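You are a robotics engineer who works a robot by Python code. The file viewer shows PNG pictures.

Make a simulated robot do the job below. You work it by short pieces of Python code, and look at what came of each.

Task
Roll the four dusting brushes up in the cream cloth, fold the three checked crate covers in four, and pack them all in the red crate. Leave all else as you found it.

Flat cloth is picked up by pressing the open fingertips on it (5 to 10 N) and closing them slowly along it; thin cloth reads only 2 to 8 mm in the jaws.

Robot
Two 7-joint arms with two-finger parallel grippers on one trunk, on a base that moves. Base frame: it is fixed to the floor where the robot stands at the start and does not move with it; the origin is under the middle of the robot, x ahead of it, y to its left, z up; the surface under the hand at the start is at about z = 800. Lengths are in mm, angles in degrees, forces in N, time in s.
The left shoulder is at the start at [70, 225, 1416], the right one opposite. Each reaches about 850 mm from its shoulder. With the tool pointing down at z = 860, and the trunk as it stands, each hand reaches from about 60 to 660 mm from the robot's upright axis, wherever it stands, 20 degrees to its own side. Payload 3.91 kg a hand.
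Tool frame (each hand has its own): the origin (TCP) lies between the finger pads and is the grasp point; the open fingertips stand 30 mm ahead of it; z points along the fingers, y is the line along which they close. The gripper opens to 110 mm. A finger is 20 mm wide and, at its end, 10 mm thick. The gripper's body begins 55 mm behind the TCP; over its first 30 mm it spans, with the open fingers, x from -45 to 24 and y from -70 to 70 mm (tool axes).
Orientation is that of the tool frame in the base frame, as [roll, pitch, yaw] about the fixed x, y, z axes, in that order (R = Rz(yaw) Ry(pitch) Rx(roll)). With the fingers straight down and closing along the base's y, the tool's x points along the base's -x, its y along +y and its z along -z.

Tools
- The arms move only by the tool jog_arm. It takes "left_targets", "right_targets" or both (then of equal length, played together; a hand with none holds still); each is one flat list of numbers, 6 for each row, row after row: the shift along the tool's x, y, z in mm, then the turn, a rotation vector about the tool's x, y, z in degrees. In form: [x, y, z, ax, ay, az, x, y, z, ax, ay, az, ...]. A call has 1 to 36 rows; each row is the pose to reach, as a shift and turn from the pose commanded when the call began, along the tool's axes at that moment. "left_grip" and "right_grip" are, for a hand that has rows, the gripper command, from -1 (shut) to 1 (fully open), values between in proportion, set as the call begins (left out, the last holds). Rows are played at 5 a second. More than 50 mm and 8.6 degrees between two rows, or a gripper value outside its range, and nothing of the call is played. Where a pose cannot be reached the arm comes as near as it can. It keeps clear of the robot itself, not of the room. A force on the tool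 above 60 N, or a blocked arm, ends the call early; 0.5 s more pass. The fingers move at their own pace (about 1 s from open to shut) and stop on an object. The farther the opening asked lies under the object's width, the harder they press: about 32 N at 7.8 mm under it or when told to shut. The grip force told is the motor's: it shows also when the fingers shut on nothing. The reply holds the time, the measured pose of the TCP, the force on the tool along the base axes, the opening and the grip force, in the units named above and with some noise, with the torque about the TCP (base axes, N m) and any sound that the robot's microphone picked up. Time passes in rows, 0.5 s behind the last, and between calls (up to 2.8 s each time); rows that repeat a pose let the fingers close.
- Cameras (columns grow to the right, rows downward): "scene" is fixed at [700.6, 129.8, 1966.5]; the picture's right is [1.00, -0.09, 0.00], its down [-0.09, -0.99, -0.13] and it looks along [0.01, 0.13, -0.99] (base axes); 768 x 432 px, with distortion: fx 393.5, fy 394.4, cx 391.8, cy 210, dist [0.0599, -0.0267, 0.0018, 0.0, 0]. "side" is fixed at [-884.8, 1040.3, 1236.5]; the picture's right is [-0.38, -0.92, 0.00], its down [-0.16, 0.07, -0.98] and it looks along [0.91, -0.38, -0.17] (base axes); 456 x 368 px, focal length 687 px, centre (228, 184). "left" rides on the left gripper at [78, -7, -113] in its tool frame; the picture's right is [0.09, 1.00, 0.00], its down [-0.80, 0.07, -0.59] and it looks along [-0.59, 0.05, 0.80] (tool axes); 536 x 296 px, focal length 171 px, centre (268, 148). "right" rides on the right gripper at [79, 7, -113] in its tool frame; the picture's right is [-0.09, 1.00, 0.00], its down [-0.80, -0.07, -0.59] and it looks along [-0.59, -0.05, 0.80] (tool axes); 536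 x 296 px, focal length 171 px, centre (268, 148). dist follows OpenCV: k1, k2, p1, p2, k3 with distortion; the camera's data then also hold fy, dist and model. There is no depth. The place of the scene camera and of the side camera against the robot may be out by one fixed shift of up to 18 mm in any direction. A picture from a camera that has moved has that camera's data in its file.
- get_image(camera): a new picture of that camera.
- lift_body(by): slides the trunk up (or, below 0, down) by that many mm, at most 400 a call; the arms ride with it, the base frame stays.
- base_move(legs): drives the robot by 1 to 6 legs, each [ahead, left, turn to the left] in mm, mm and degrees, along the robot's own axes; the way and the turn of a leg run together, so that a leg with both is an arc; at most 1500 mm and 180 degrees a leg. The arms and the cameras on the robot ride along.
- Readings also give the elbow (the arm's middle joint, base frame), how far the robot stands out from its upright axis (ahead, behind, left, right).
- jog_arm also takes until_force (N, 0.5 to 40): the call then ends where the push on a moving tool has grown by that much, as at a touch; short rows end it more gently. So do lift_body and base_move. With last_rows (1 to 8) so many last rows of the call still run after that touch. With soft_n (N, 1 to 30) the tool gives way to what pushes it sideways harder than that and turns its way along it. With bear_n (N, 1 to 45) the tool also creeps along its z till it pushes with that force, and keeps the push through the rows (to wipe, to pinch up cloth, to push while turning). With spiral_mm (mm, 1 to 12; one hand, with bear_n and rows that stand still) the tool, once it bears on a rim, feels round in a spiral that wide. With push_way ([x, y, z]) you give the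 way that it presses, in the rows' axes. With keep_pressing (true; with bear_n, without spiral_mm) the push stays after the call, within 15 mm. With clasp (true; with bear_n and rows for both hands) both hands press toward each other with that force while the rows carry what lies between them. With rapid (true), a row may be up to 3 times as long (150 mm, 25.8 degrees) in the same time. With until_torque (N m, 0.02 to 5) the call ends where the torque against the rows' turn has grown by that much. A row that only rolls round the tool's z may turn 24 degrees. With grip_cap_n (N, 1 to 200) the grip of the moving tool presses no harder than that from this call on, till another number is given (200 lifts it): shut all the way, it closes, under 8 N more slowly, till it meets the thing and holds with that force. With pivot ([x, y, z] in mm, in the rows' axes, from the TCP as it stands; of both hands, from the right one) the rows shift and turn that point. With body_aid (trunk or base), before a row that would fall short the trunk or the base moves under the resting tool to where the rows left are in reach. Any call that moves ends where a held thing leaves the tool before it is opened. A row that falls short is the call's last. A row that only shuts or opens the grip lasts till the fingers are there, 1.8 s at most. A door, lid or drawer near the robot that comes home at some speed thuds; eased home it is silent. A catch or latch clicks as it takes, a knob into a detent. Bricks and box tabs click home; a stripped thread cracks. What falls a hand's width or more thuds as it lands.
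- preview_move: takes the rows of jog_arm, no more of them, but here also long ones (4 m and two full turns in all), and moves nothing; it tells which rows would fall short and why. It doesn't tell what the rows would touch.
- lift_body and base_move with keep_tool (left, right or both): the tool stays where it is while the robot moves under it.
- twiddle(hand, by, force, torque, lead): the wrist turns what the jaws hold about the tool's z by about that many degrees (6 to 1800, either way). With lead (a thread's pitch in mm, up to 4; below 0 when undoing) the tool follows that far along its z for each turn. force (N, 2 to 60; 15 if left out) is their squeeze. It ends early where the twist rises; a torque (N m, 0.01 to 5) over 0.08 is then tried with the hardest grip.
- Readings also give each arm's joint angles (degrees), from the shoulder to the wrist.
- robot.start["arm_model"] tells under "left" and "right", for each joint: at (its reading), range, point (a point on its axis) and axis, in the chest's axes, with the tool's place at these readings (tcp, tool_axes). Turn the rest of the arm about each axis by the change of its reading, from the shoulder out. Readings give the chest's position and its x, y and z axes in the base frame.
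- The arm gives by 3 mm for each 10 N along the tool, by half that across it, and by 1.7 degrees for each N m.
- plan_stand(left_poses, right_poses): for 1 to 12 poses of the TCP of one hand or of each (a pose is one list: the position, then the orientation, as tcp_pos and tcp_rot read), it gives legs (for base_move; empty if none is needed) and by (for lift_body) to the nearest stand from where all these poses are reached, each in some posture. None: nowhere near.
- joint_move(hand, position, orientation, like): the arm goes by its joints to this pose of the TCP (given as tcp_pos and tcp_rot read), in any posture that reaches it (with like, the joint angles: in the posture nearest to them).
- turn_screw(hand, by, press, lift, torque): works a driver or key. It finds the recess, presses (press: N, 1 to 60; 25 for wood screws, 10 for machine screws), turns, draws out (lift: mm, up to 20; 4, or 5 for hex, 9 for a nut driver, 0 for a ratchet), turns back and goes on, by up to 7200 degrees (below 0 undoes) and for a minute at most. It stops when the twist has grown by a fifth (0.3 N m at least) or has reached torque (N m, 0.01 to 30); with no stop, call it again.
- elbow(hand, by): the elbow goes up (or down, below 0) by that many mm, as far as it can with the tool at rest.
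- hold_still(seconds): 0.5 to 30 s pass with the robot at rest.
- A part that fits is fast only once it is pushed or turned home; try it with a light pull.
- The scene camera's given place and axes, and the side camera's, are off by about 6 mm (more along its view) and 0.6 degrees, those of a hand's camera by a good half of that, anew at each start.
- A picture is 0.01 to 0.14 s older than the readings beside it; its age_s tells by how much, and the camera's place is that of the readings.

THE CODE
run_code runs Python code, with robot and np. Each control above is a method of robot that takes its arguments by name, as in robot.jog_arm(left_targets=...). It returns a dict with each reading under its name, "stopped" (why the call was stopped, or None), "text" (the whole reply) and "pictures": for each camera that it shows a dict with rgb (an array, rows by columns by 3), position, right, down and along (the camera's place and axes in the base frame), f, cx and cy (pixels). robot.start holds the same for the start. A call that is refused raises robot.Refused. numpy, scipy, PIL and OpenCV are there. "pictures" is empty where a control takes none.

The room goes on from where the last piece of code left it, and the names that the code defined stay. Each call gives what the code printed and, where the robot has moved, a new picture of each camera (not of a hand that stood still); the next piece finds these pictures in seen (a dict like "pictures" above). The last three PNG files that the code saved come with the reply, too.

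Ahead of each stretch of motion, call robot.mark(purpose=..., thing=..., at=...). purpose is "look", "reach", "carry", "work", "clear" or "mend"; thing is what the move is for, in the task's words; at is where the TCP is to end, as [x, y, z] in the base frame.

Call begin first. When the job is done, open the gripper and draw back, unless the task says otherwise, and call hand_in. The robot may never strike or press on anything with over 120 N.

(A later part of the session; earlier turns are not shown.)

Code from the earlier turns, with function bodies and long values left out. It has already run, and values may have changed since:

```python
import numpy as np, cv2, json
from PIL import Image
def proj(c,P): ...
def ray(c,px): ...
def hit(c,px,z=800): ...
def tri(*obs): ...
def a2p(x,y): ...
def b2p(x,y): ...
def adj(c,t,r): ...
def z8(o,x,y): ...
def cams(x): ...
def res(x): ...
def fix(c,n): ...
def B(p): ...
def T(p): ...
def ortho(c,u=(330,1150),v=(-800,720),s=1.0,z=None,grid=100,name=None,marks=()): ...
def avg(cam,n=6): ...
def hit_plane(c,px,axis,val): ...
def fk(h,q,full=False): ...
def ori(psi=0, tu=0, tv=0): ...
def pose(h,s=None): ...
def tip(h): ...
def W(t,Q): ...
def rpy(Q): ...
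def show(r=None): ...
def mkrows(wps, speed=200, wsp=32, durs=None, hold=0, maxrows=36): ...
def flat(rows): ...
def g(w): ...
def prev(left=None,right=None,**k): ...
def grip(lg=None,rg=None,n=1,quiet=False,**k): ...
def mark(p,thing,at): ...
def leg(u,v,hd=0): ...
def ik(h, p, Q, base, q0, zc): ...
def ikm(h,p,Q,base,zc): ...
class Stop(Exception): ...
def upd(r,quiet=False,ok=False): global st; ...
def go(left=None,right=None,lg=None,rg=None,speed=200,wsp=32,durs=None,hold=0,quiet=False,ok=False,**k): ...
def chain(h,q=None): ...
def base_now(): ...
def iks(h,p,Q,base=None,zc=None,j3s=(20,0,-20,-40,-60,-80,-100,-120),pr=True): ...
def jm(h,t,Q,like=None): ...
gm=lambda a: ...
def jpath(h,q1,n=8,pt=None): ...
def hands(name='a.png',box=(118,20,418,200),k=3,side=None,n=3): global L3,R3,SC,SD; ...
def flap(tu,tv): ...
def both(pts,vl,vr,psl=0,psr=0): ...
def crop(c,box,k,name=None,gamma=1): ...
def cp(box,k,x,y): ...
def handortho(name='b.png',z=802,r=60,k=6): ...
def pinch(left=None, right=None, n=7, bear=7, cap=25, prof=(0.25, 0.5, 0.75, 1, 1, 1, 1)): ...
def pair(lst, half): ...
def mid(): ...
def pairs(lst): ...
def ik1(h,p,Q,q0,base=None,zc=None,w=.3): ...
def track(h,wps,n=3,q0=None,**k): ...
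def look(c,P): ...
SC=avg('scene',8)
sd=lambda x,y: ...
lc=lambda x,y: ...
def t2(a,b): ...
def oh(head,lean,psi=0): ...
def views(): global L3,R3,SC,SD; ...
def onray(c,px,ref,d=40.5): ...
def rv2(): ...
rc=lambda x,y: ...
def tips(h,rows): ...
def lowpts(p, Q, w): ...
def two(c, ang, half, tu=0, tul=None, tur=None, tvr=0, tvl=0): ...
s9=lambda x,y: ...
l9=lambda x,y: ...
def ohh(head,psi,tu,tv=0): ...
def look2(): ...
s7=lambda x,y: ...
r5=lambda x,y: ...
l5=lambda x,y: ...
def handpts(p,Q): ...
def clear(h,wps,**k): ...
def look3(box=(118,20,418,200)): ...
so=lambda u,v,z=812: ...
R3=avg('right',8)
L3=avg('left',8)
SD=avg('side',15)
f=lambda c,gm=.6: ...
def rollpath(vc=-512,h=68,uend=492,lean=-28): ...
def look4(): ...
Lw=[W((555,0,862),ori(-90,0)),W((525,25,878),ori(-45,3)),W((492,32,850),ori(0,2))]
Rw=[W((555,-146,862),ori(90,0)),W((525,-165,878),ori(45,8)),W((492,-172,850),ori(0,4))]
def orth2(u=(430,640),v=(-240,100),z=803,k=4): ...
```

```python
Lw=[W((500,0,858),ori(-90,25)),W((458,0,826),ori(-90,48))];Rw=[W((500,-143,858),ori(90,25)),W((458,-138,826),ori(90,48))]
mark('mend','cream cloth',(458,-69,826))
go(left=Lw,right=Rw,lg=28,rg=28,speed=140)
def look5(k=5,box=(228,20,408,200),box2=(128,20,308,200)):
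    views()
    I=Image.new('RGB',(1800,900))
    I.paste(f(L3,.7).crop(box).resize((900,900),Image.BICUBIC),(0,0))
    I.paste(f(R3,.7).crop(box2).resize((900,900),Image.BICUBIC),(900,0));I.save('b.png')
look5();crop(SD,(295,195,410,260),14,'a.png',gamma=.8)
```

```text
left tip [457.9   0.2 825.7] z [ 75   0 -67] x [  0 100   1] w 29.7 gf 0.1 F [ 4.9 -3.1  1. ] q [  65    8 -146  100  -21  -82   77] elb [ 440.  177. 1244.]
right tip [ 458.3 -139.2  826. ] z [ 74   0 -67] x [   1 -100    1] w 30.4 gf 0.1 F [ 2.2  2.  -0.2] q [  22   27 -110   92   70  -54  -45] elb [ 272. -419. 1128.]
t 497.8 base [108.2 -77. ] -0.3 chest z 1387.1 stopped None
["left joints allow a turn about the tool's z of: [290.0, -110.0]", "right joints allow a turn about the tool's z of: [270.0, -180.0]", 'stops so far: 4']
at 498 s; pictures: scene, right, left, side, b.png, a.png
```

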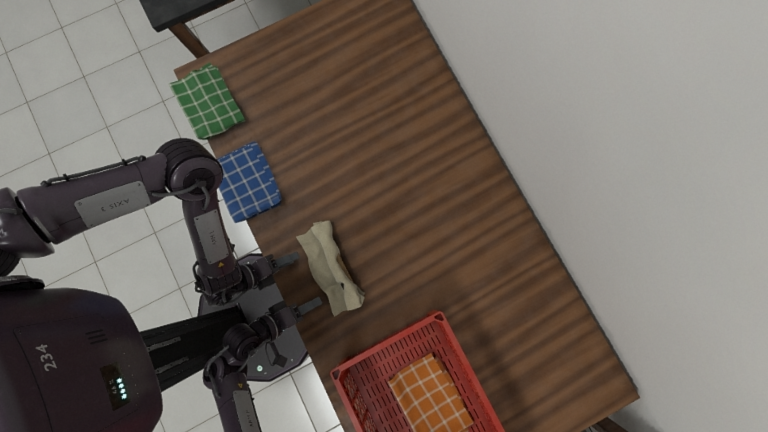

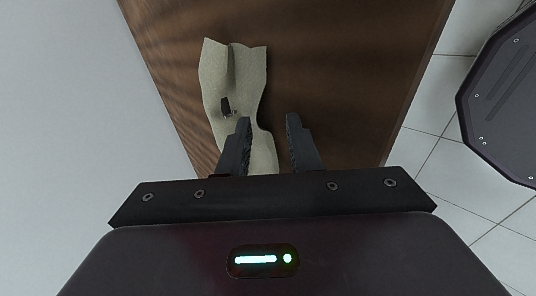

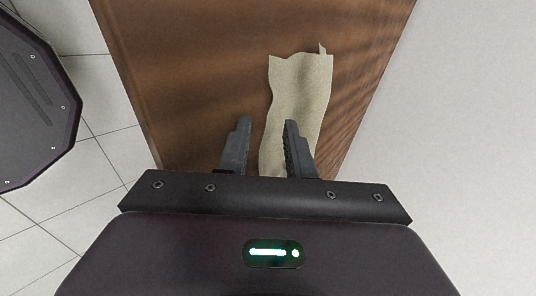

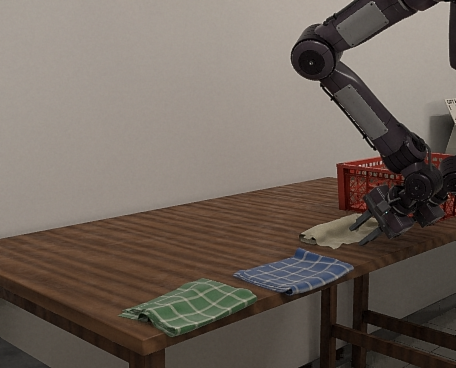

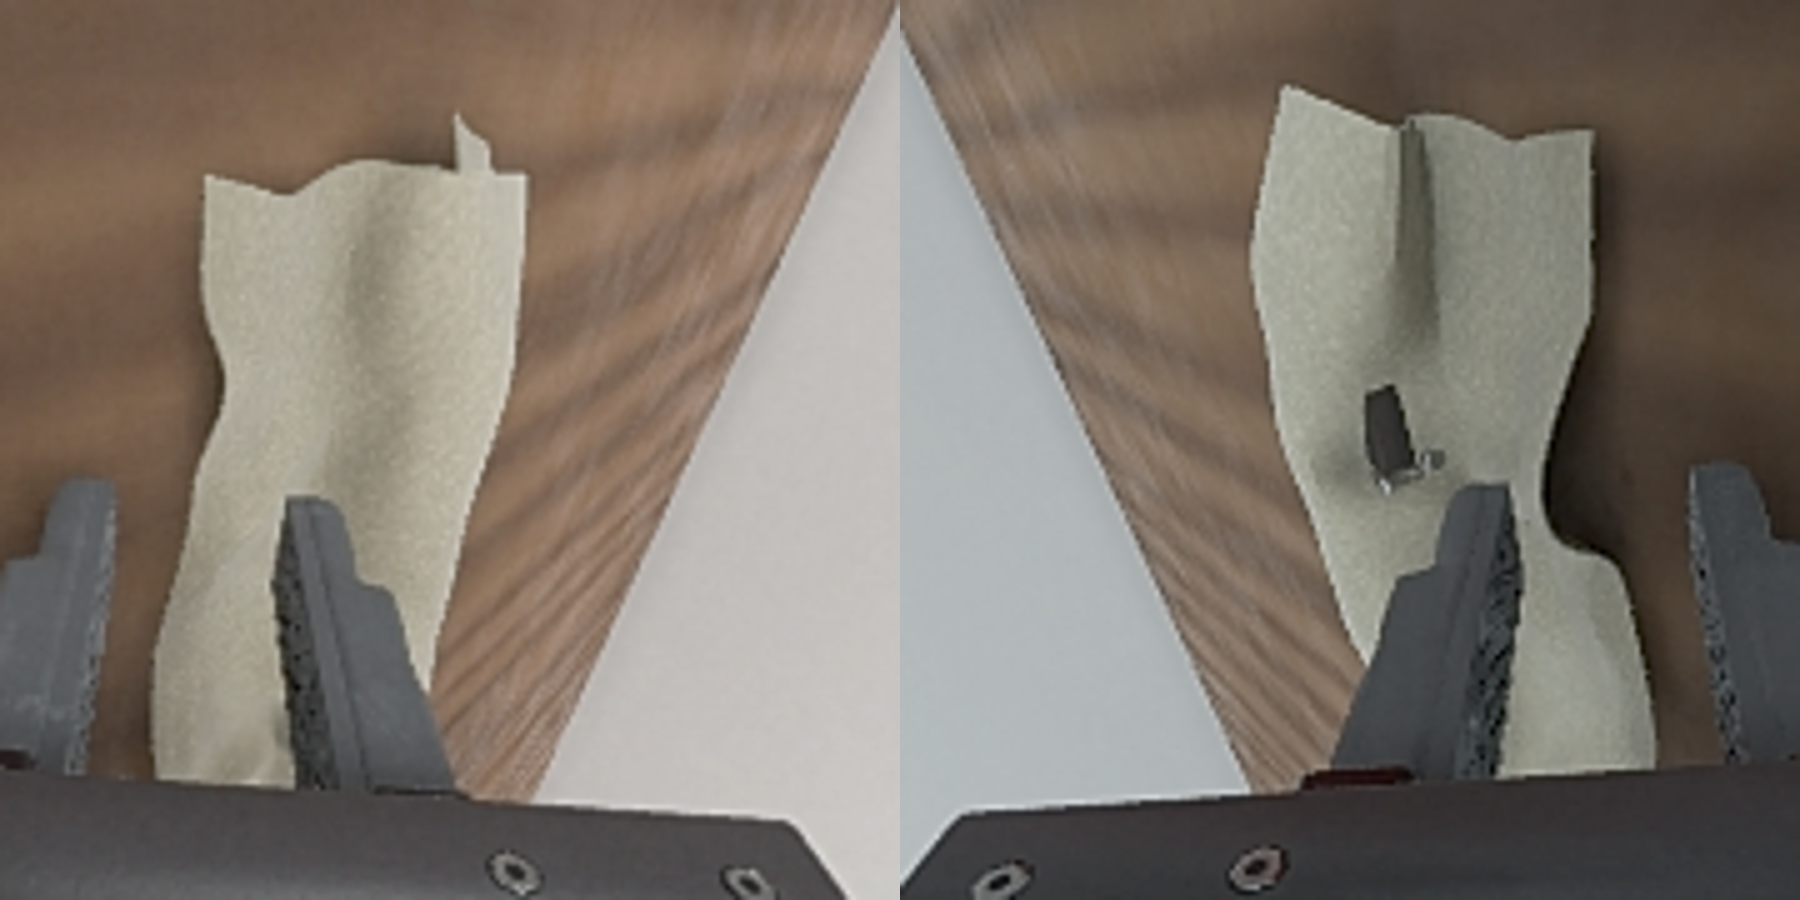

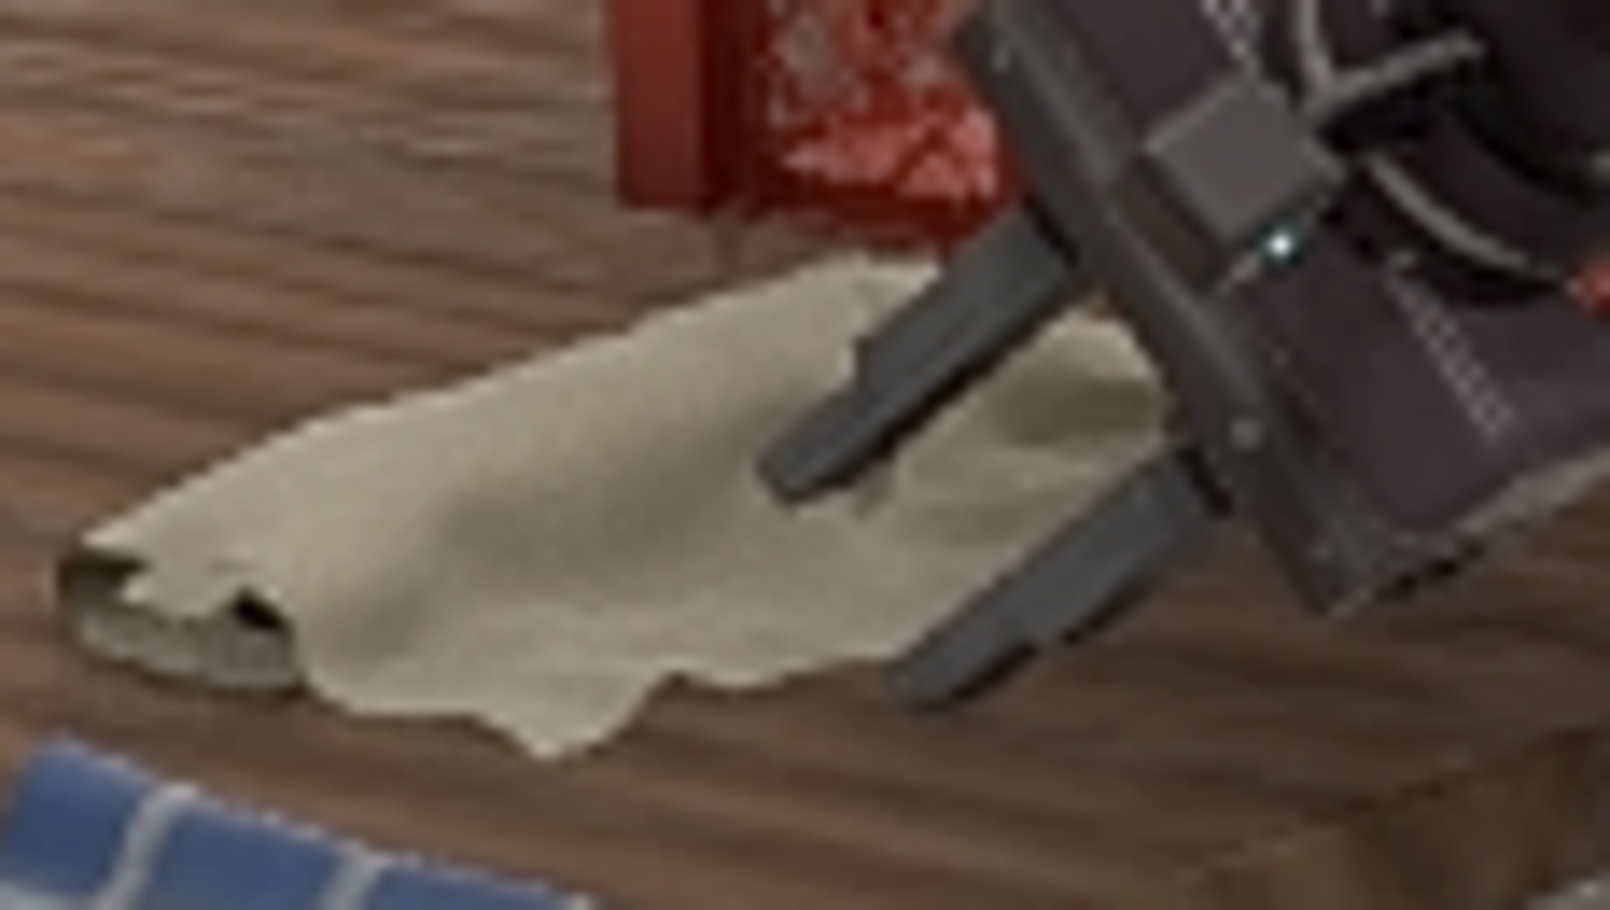

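```python
ortho(SC,(440,620),(-230,90),5,z=808,grid=20,name='c.png')
for p in [(205,176),(202,260),(212,330),(225,380),(215,430),(197,490),(175,590),(155,680)]:
    px=(228+p[0]/5,20+p[1]/5);print('L',[hit_plane(L3,px,0,u).round().tolist() for u in (478,483)])
for p in [(1592,132),(1592,300),(1570,380),(1548,440),(1542,490),(1555,535),(1610,560),(1640,640),(1655,740)]:
    px=(128+(p[0]-900)/5,20+p[1]/5);print('R',[hit_plane(R3,px,0,u).round().tolist() for u in (478,483)])
s14=lambda x,y:(295+x/14,195+y/14)
print(t2((L3,(228+225/5,20+380/5)),(SD,s14(670,675))),t2((L3,(228+205/5,20+176/5)),(SD,s14(548,757))))
```

```text
L [[478.0, 55.0, 804.0], [483.0, 54.0, 799.0]]
L [[478.0, 41.0, 804.0], [483.0, 40.0, 800.0]]
L [[478.0, 29.0, 808.0], [483.0, 27.0, 804.0]]
L [[478.0, 20.0, 813.0], [483.0, 18.0, 809.0]]
L [[478.0, 10.0, 812.0], [483.0, 7.0, 808.0]]
L [[478.0, -5.0, 808.0], [483.0, -9.0, 804.0]]
L [[478.0, -34.0, 804.0], [483.0, -38.0, 800.0]]
L [[478.0, -64.0, 800.0], [483.0, -70.0, 795.0]]
R [[478.0, -200.0, 804.0], [483.0, -200.0, 800.0]]
R [[478.0, -173.0, 807.0], [483.0, -171.0, 803.0]]
R [[478.0, -160.0, 814.0], [483.0, -157.0, 810.0]]
R [[478.0, -150.0, 822.0], [483.0, -147.0, 818.0]]
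R [[478.0, -140.0, 825.0], [483.0, -137.0, 821.0]]
R [[478.0, -129.0, 823.0], [483.0, -125.0, 819.0]]
R [[478.0, -116.0, 808.0], [483.0, -112.0, 804.0]]
R [[478.0, -88.0, 800.0], [483.0, -83.0, 796.0]]
R [[478.0, -51.0, 797.0], [483.0, -45.0, 792.0]]
(array([482.,  18., 809.]), array([0.9, 0.9])) (array([479.,  55., 802.]), array([0.6, 0.6]))
at 498 s; pictures: c.png
```

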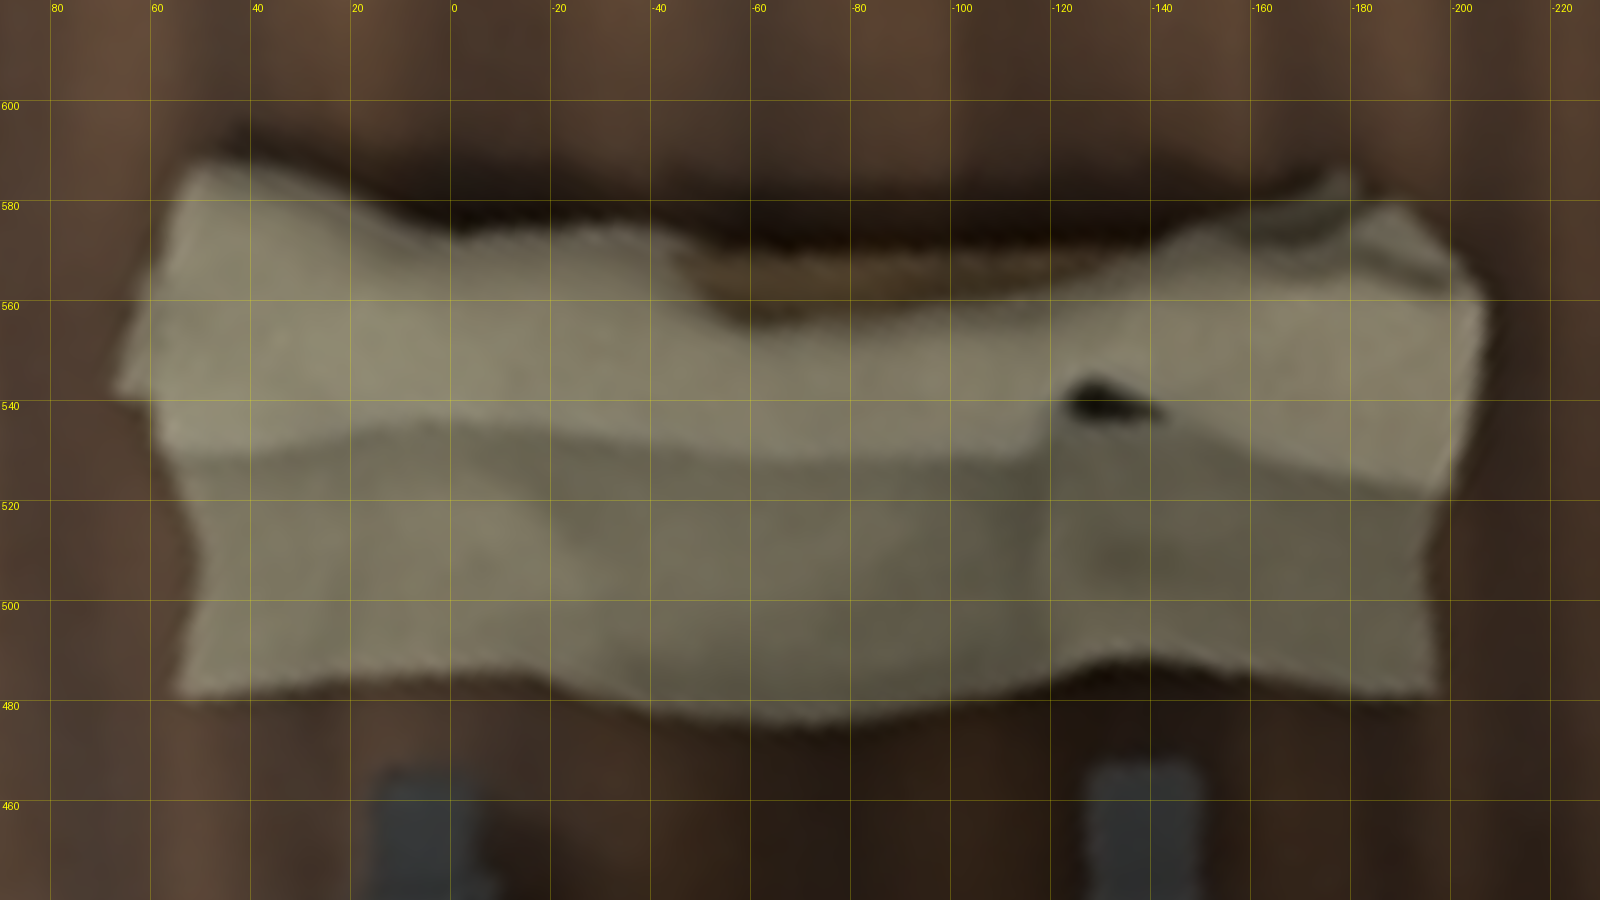

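```python
Lw=[W((478,16,815),ori(-90,42)),W((504,16,814.5),ori(-90,42))];Rw=[W((478,-137,818),ori(90,42)),W((505,-137,817),ori(90,42))]
mark('mend','cream cloth',(504,-60,815))
go(left=Lw,right=Rw,lg=24,rg=24,durs=[.7,.6])
look5(box=(208,70,328,190),box2=(208,70,328,190));crop(SD,(295,195,410,260),14,'a.png',gamma=.8)
```

```text
left tip [505.1  16.3 815. ] z [ 66   0 -75] x [  0 100   0] w 22.7 gf 0.1 F [ 0.2 -0.9  0.7] q [  71   12 -146   98  -17  -66   71] elb [ 450.  198. 1274.]
right tip [ 504.7 -137.   816.9] z [ 67   0 -74] x [  -1 -100   -1] w 23.3 gf 0.0 F [ 1.4  1.1 -0.9] q [ 23  30 -98  92  45 -57 -32] elb [ 279. -432. 1138.]
t 500.2 base [108.3 -77. ] -0.3 chest z 1387.7 stopped None
["left joints allow a turn about the tool's z of: [250.0, -270.0]", "right joints allow a turn about the tool's z of: [230.0, -270.0]", 'stops so far: 4']
at 500 s; pictures: scene, right, left, side, b.png, a.png
```

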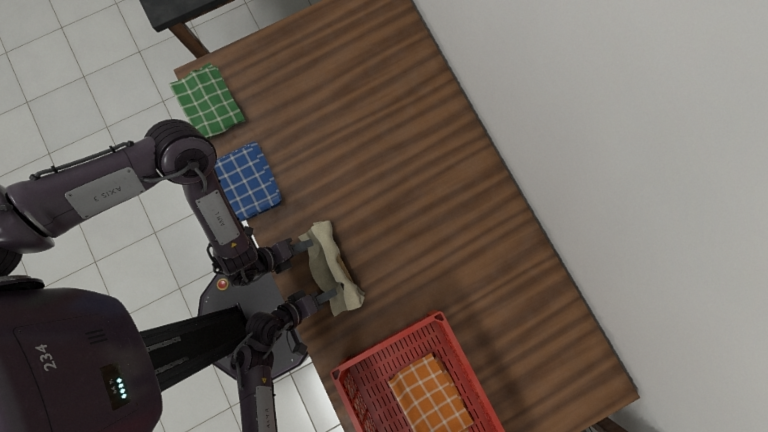

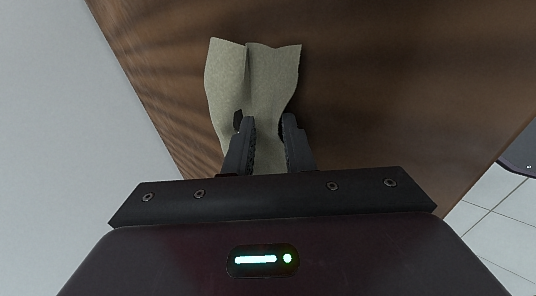

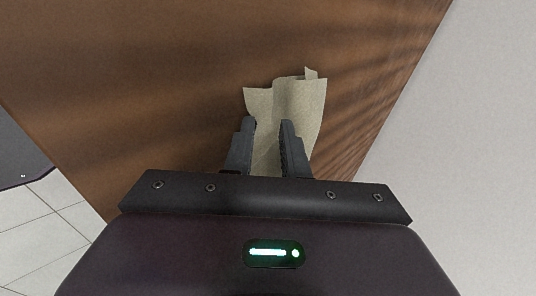

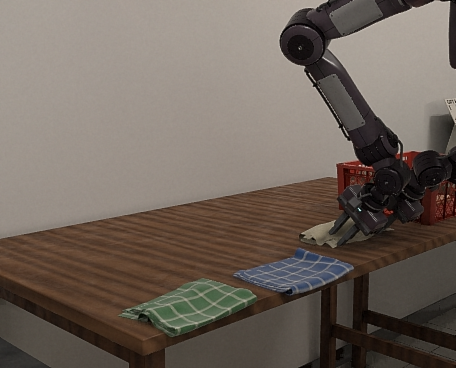

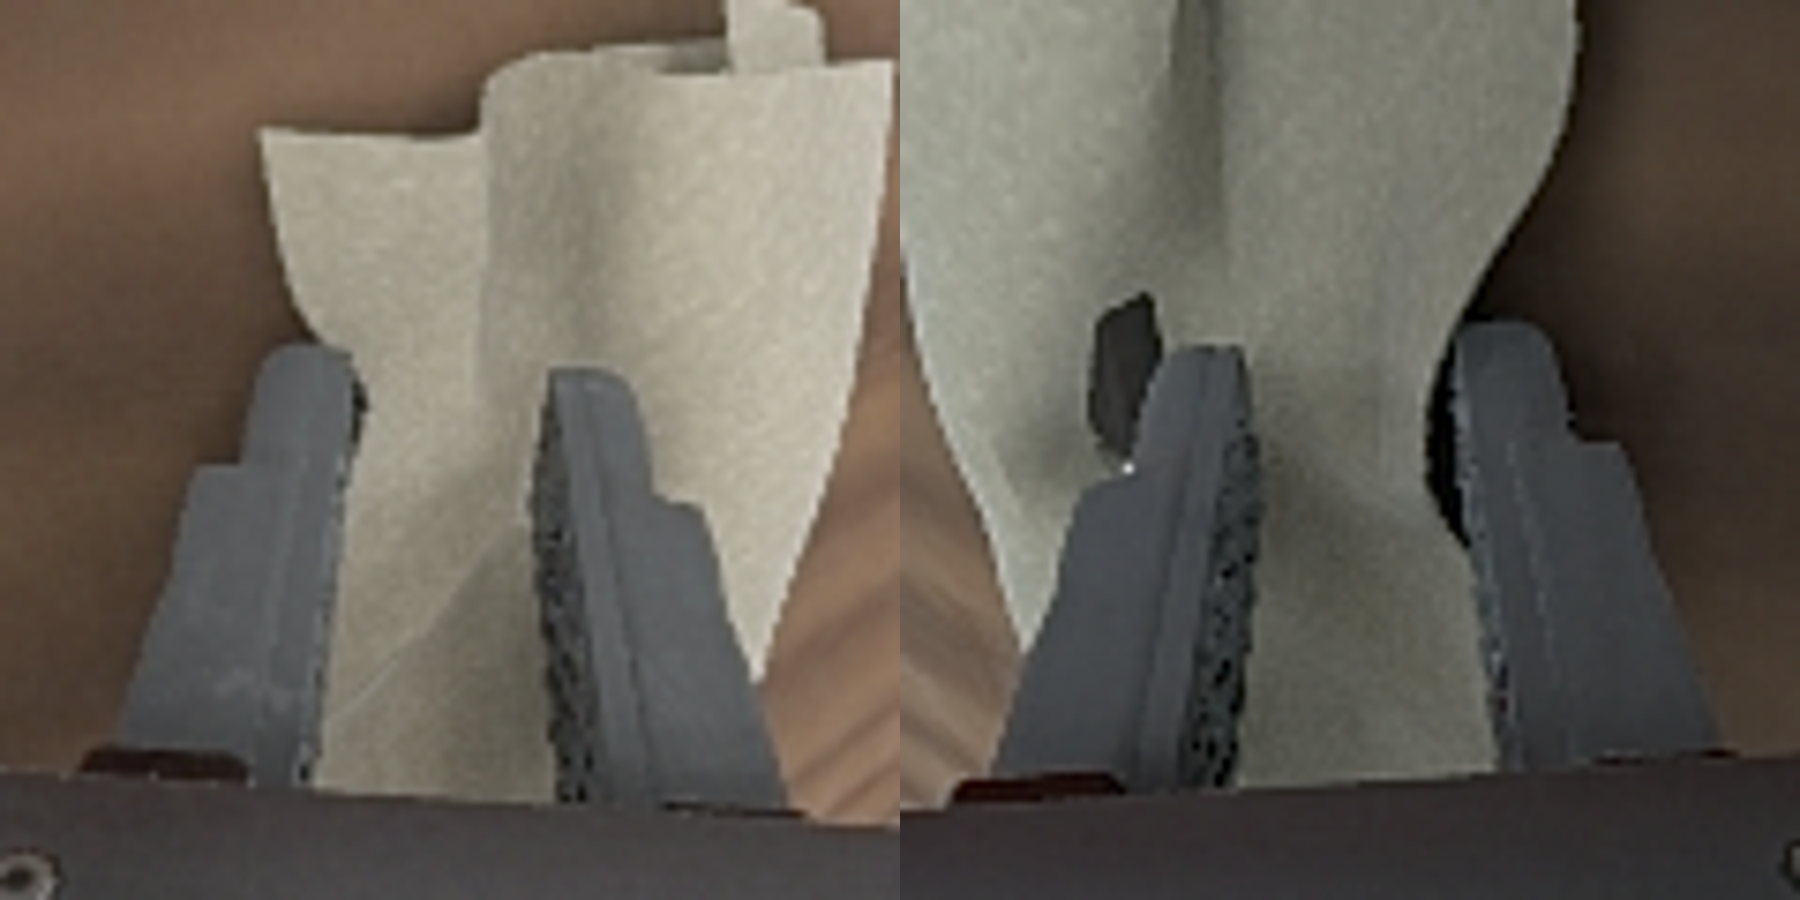

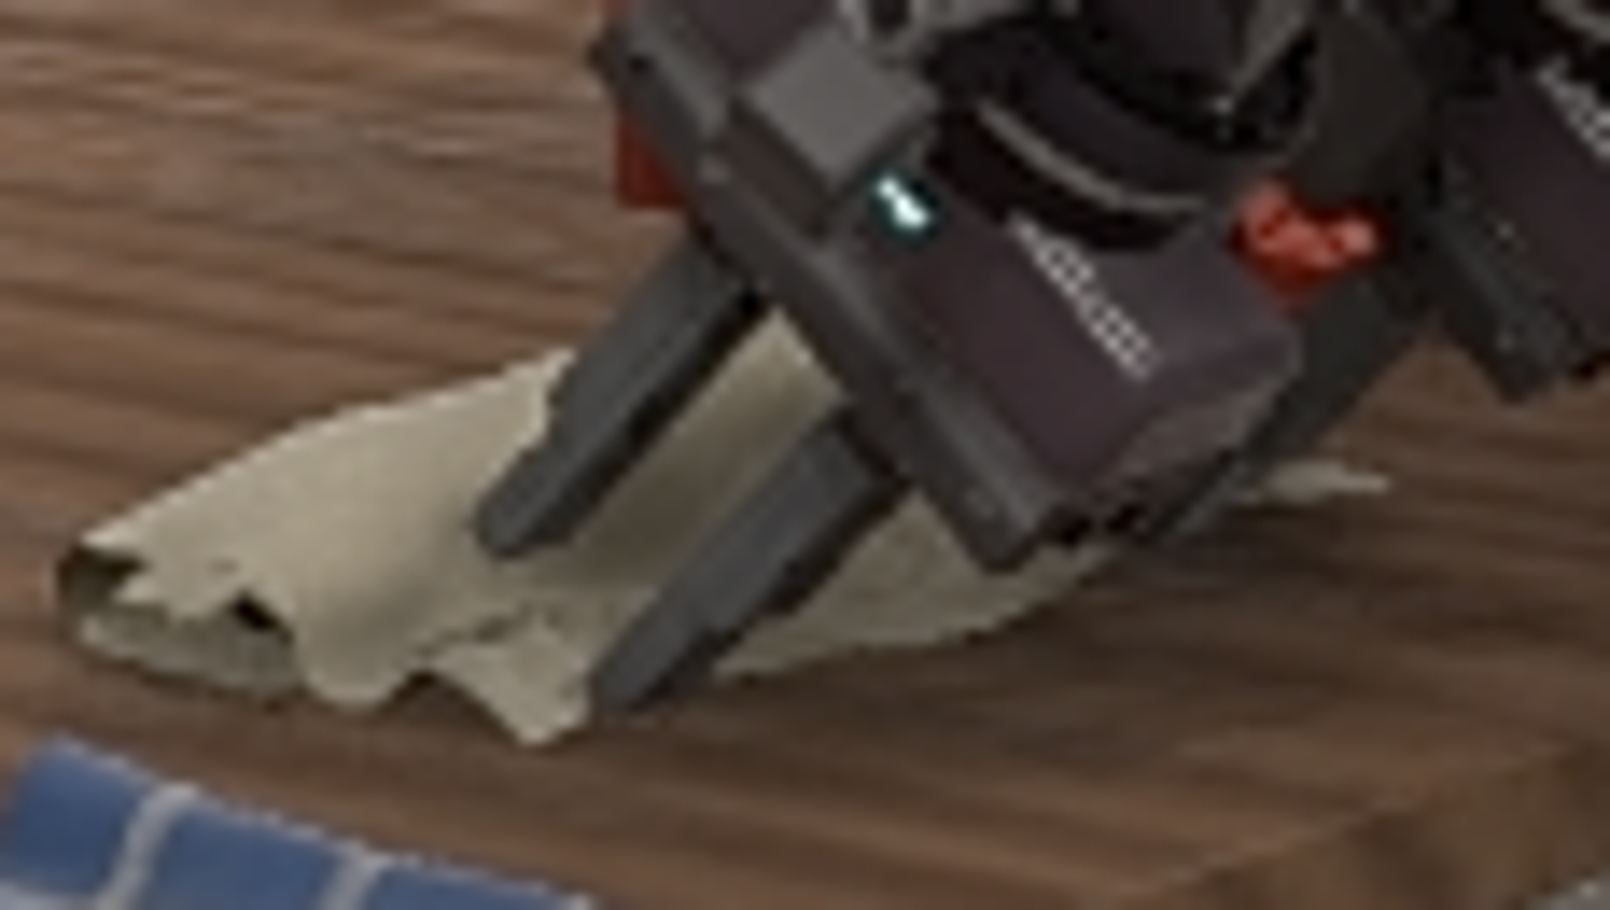

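```python
views()
show()
```

```text
left tip [505.1  16.3 815. ] z [ 66   0 -75] x [  0 100   0] w 22.7 gf 0.1 F [ 0.2 -0.9  0.7] q [  71   12 -146   98  -17  -66   71] elb [ 450.  198. 1274.]
right tip [ 504.7 -137.   816.9] z [ 67   0 -74] x [  -1 -100   -1] w 23.3 gf 0.0 F [ 1.4  1.1 -0.9] q [ 23  30 -98  92  45 -57 -32] elb [ 279. -432. 1138.]
t 500.2 base [108.3 -77. ] -0.3 chest z 1387.7 stopped None
["left joints allow a turn about the tool's z of: [250.0, -270.0]", "right joints allow a turn about the tool's z of: [230.0, -270.0]", 'stops so far: 4']
at 500 s; pictures: none, as the robot has not moved
```

```python
look4()
```

```text
at 500 s; pictures: b.png, a.png, c.png
```

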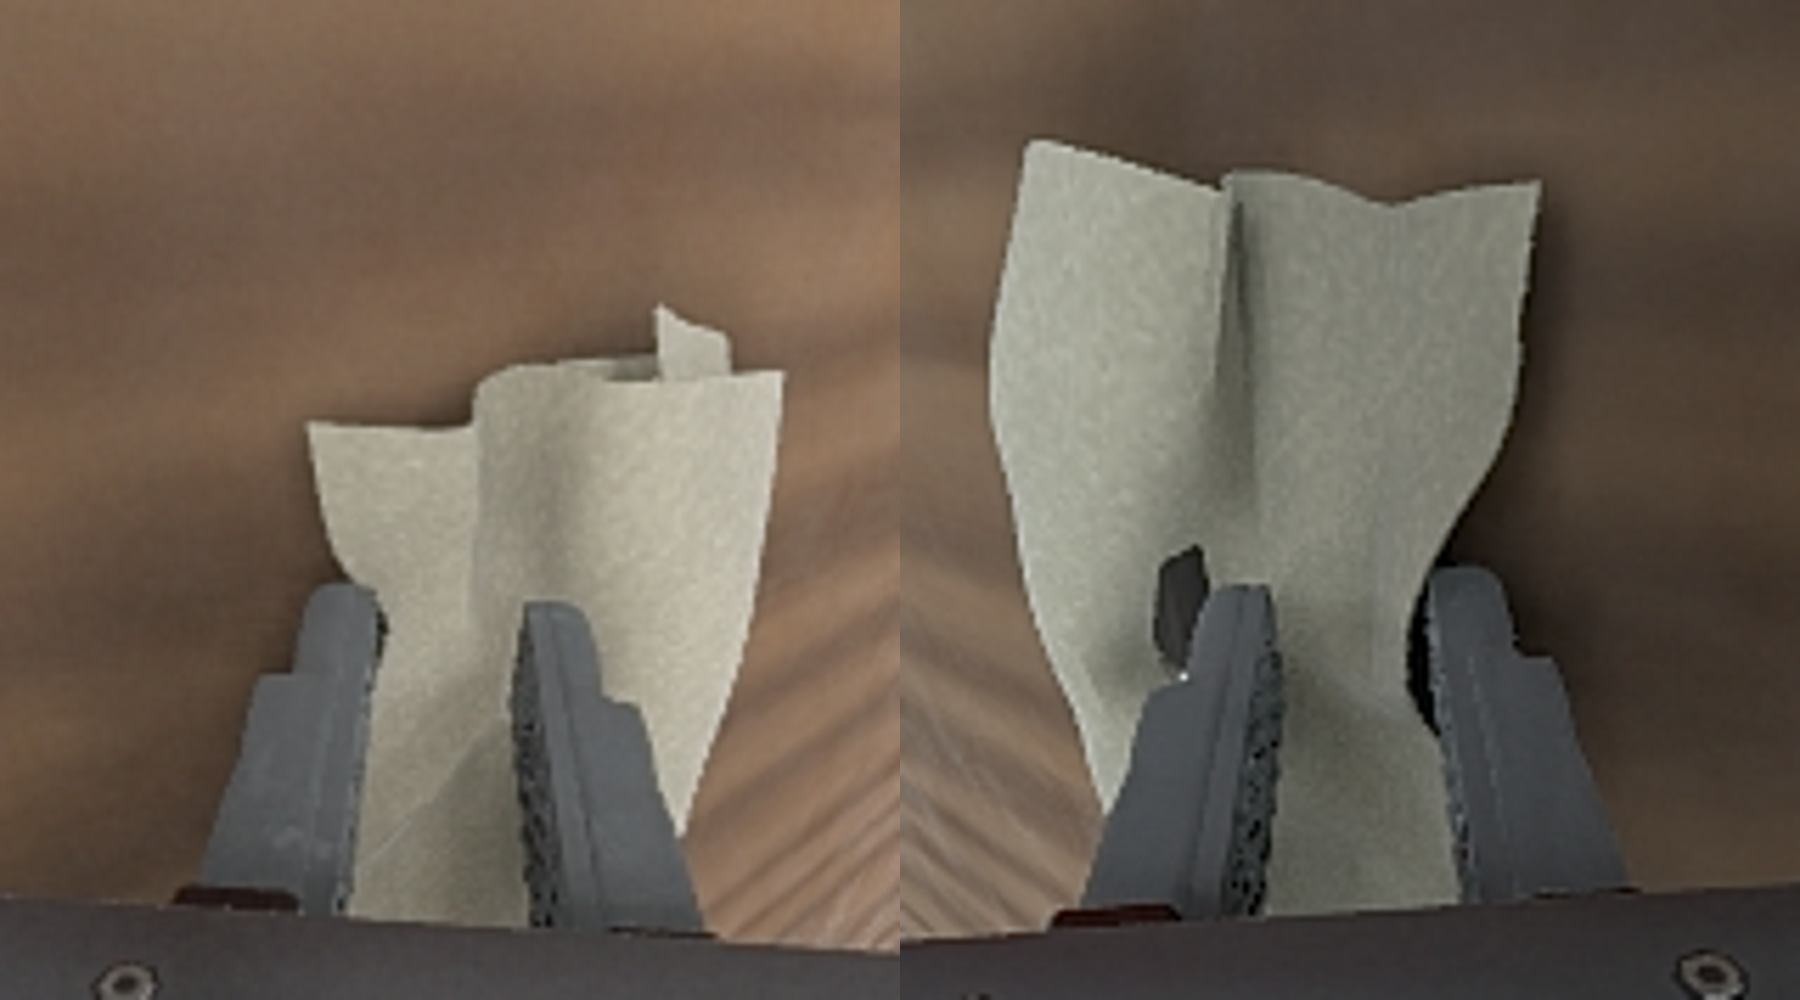

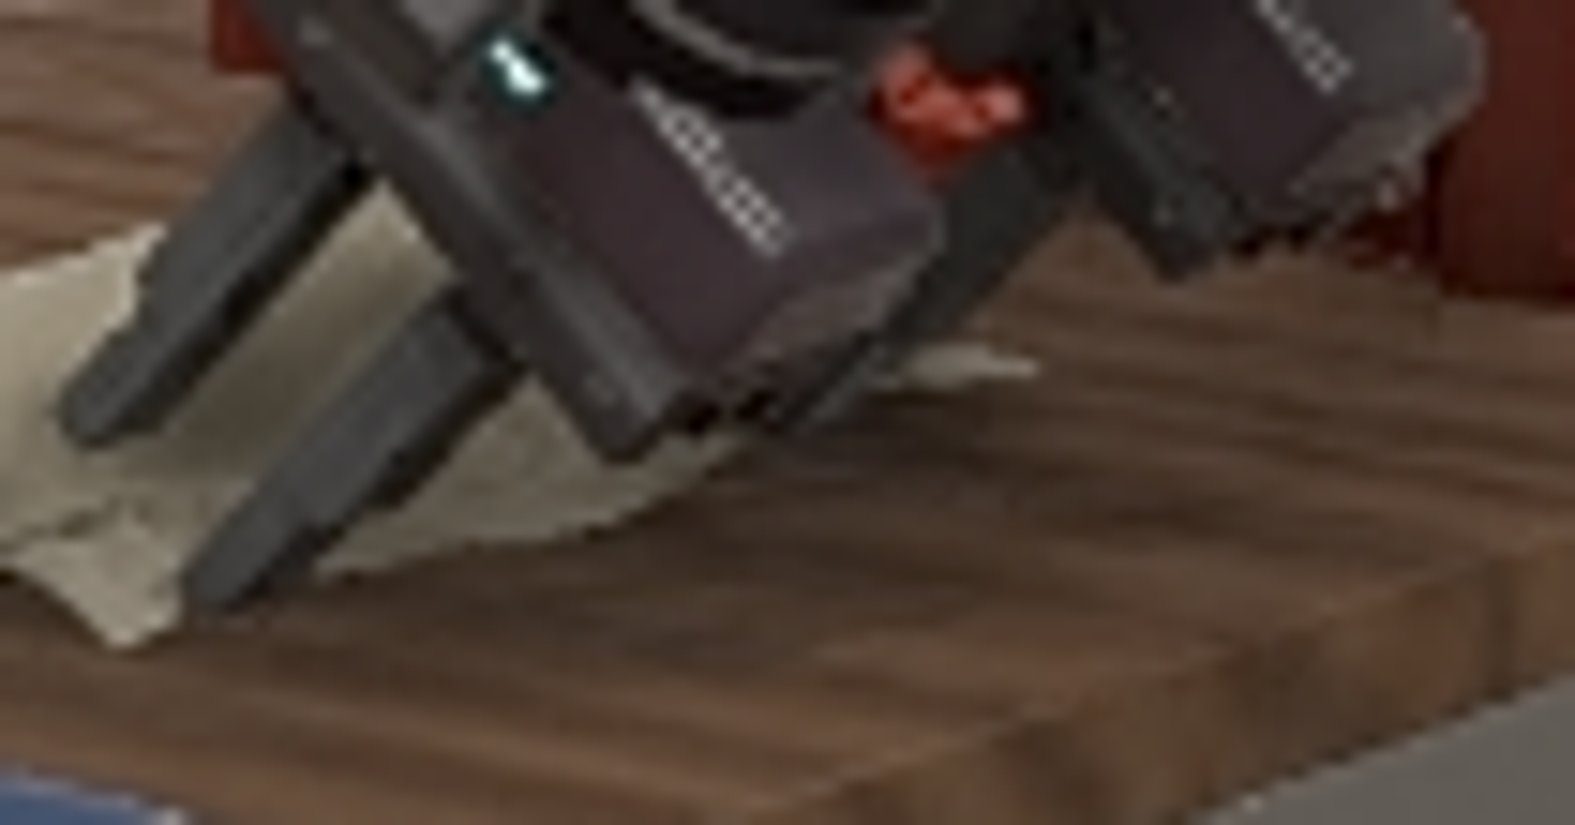

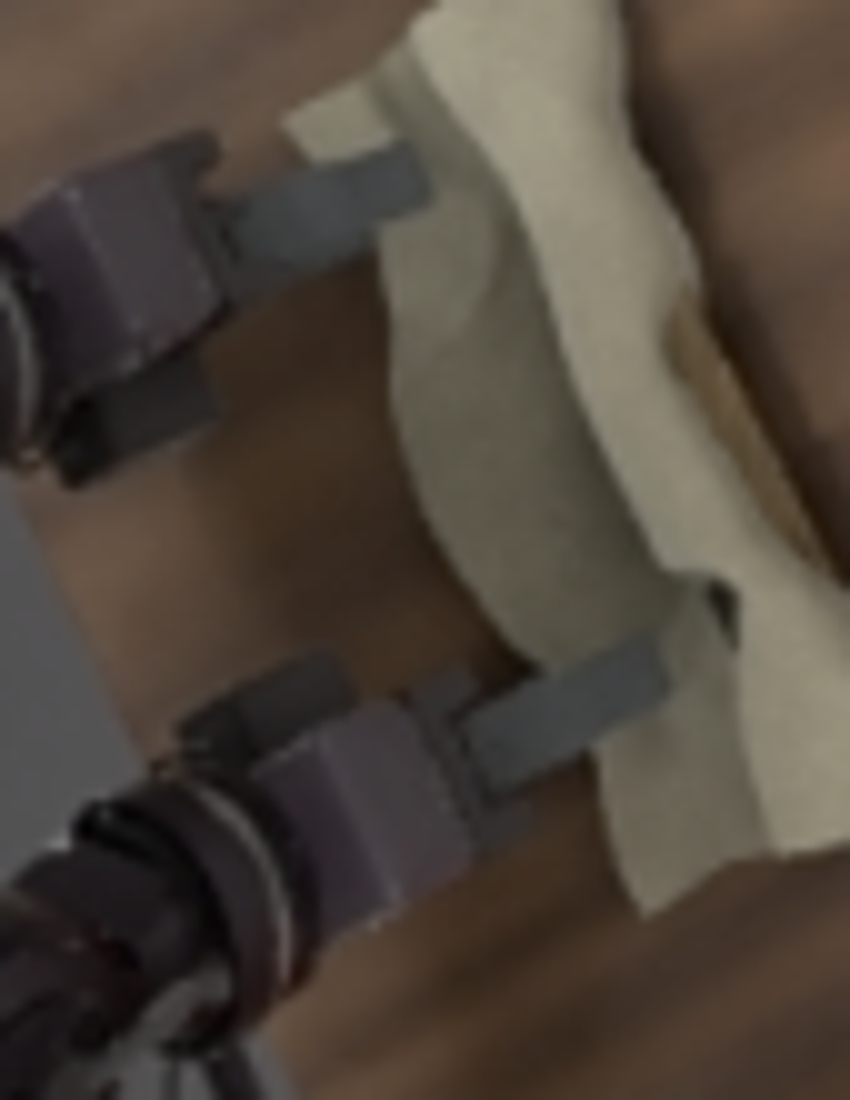

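```python
mark('mend','cream cloth (tail of the roll)',(508,-137,817))
go(right=[W((509,-137,816.5),ori(90,42,0))],durs=[0.4],quiet=True)
grip(rg=0,n=1,grip_cap_n=32)
look4()
```

```text
left tip [505.   16.2 814.9] z [ 67   0 -75] x [  0 100   0] w 22.2 gf 0.1 F [ 2.8 -0.7  1.1] q [  71   12 -146   98  -17  -67   71] elb [ 450.  197. 1274.]
right tip [ 509.3 -137.   816.1] z [ 67   0 -75] x [   0 -100    0] w 1.8 gf 32.5 F [ 1.2  1.2 -0.4] q [ 23  30 -97  92  43 -57 -32] elb [ 280. -433. 1139.]
t 502.2 base [108.1 -77. ] -0.3 chest z 1387.8 stopped None
["right joints allow a turn about the tool's z of: [220.0, -260.0]", 'stops so far: 4']
at 503 s; pictures: scene, right, side, b.png, a.png, c.png
```

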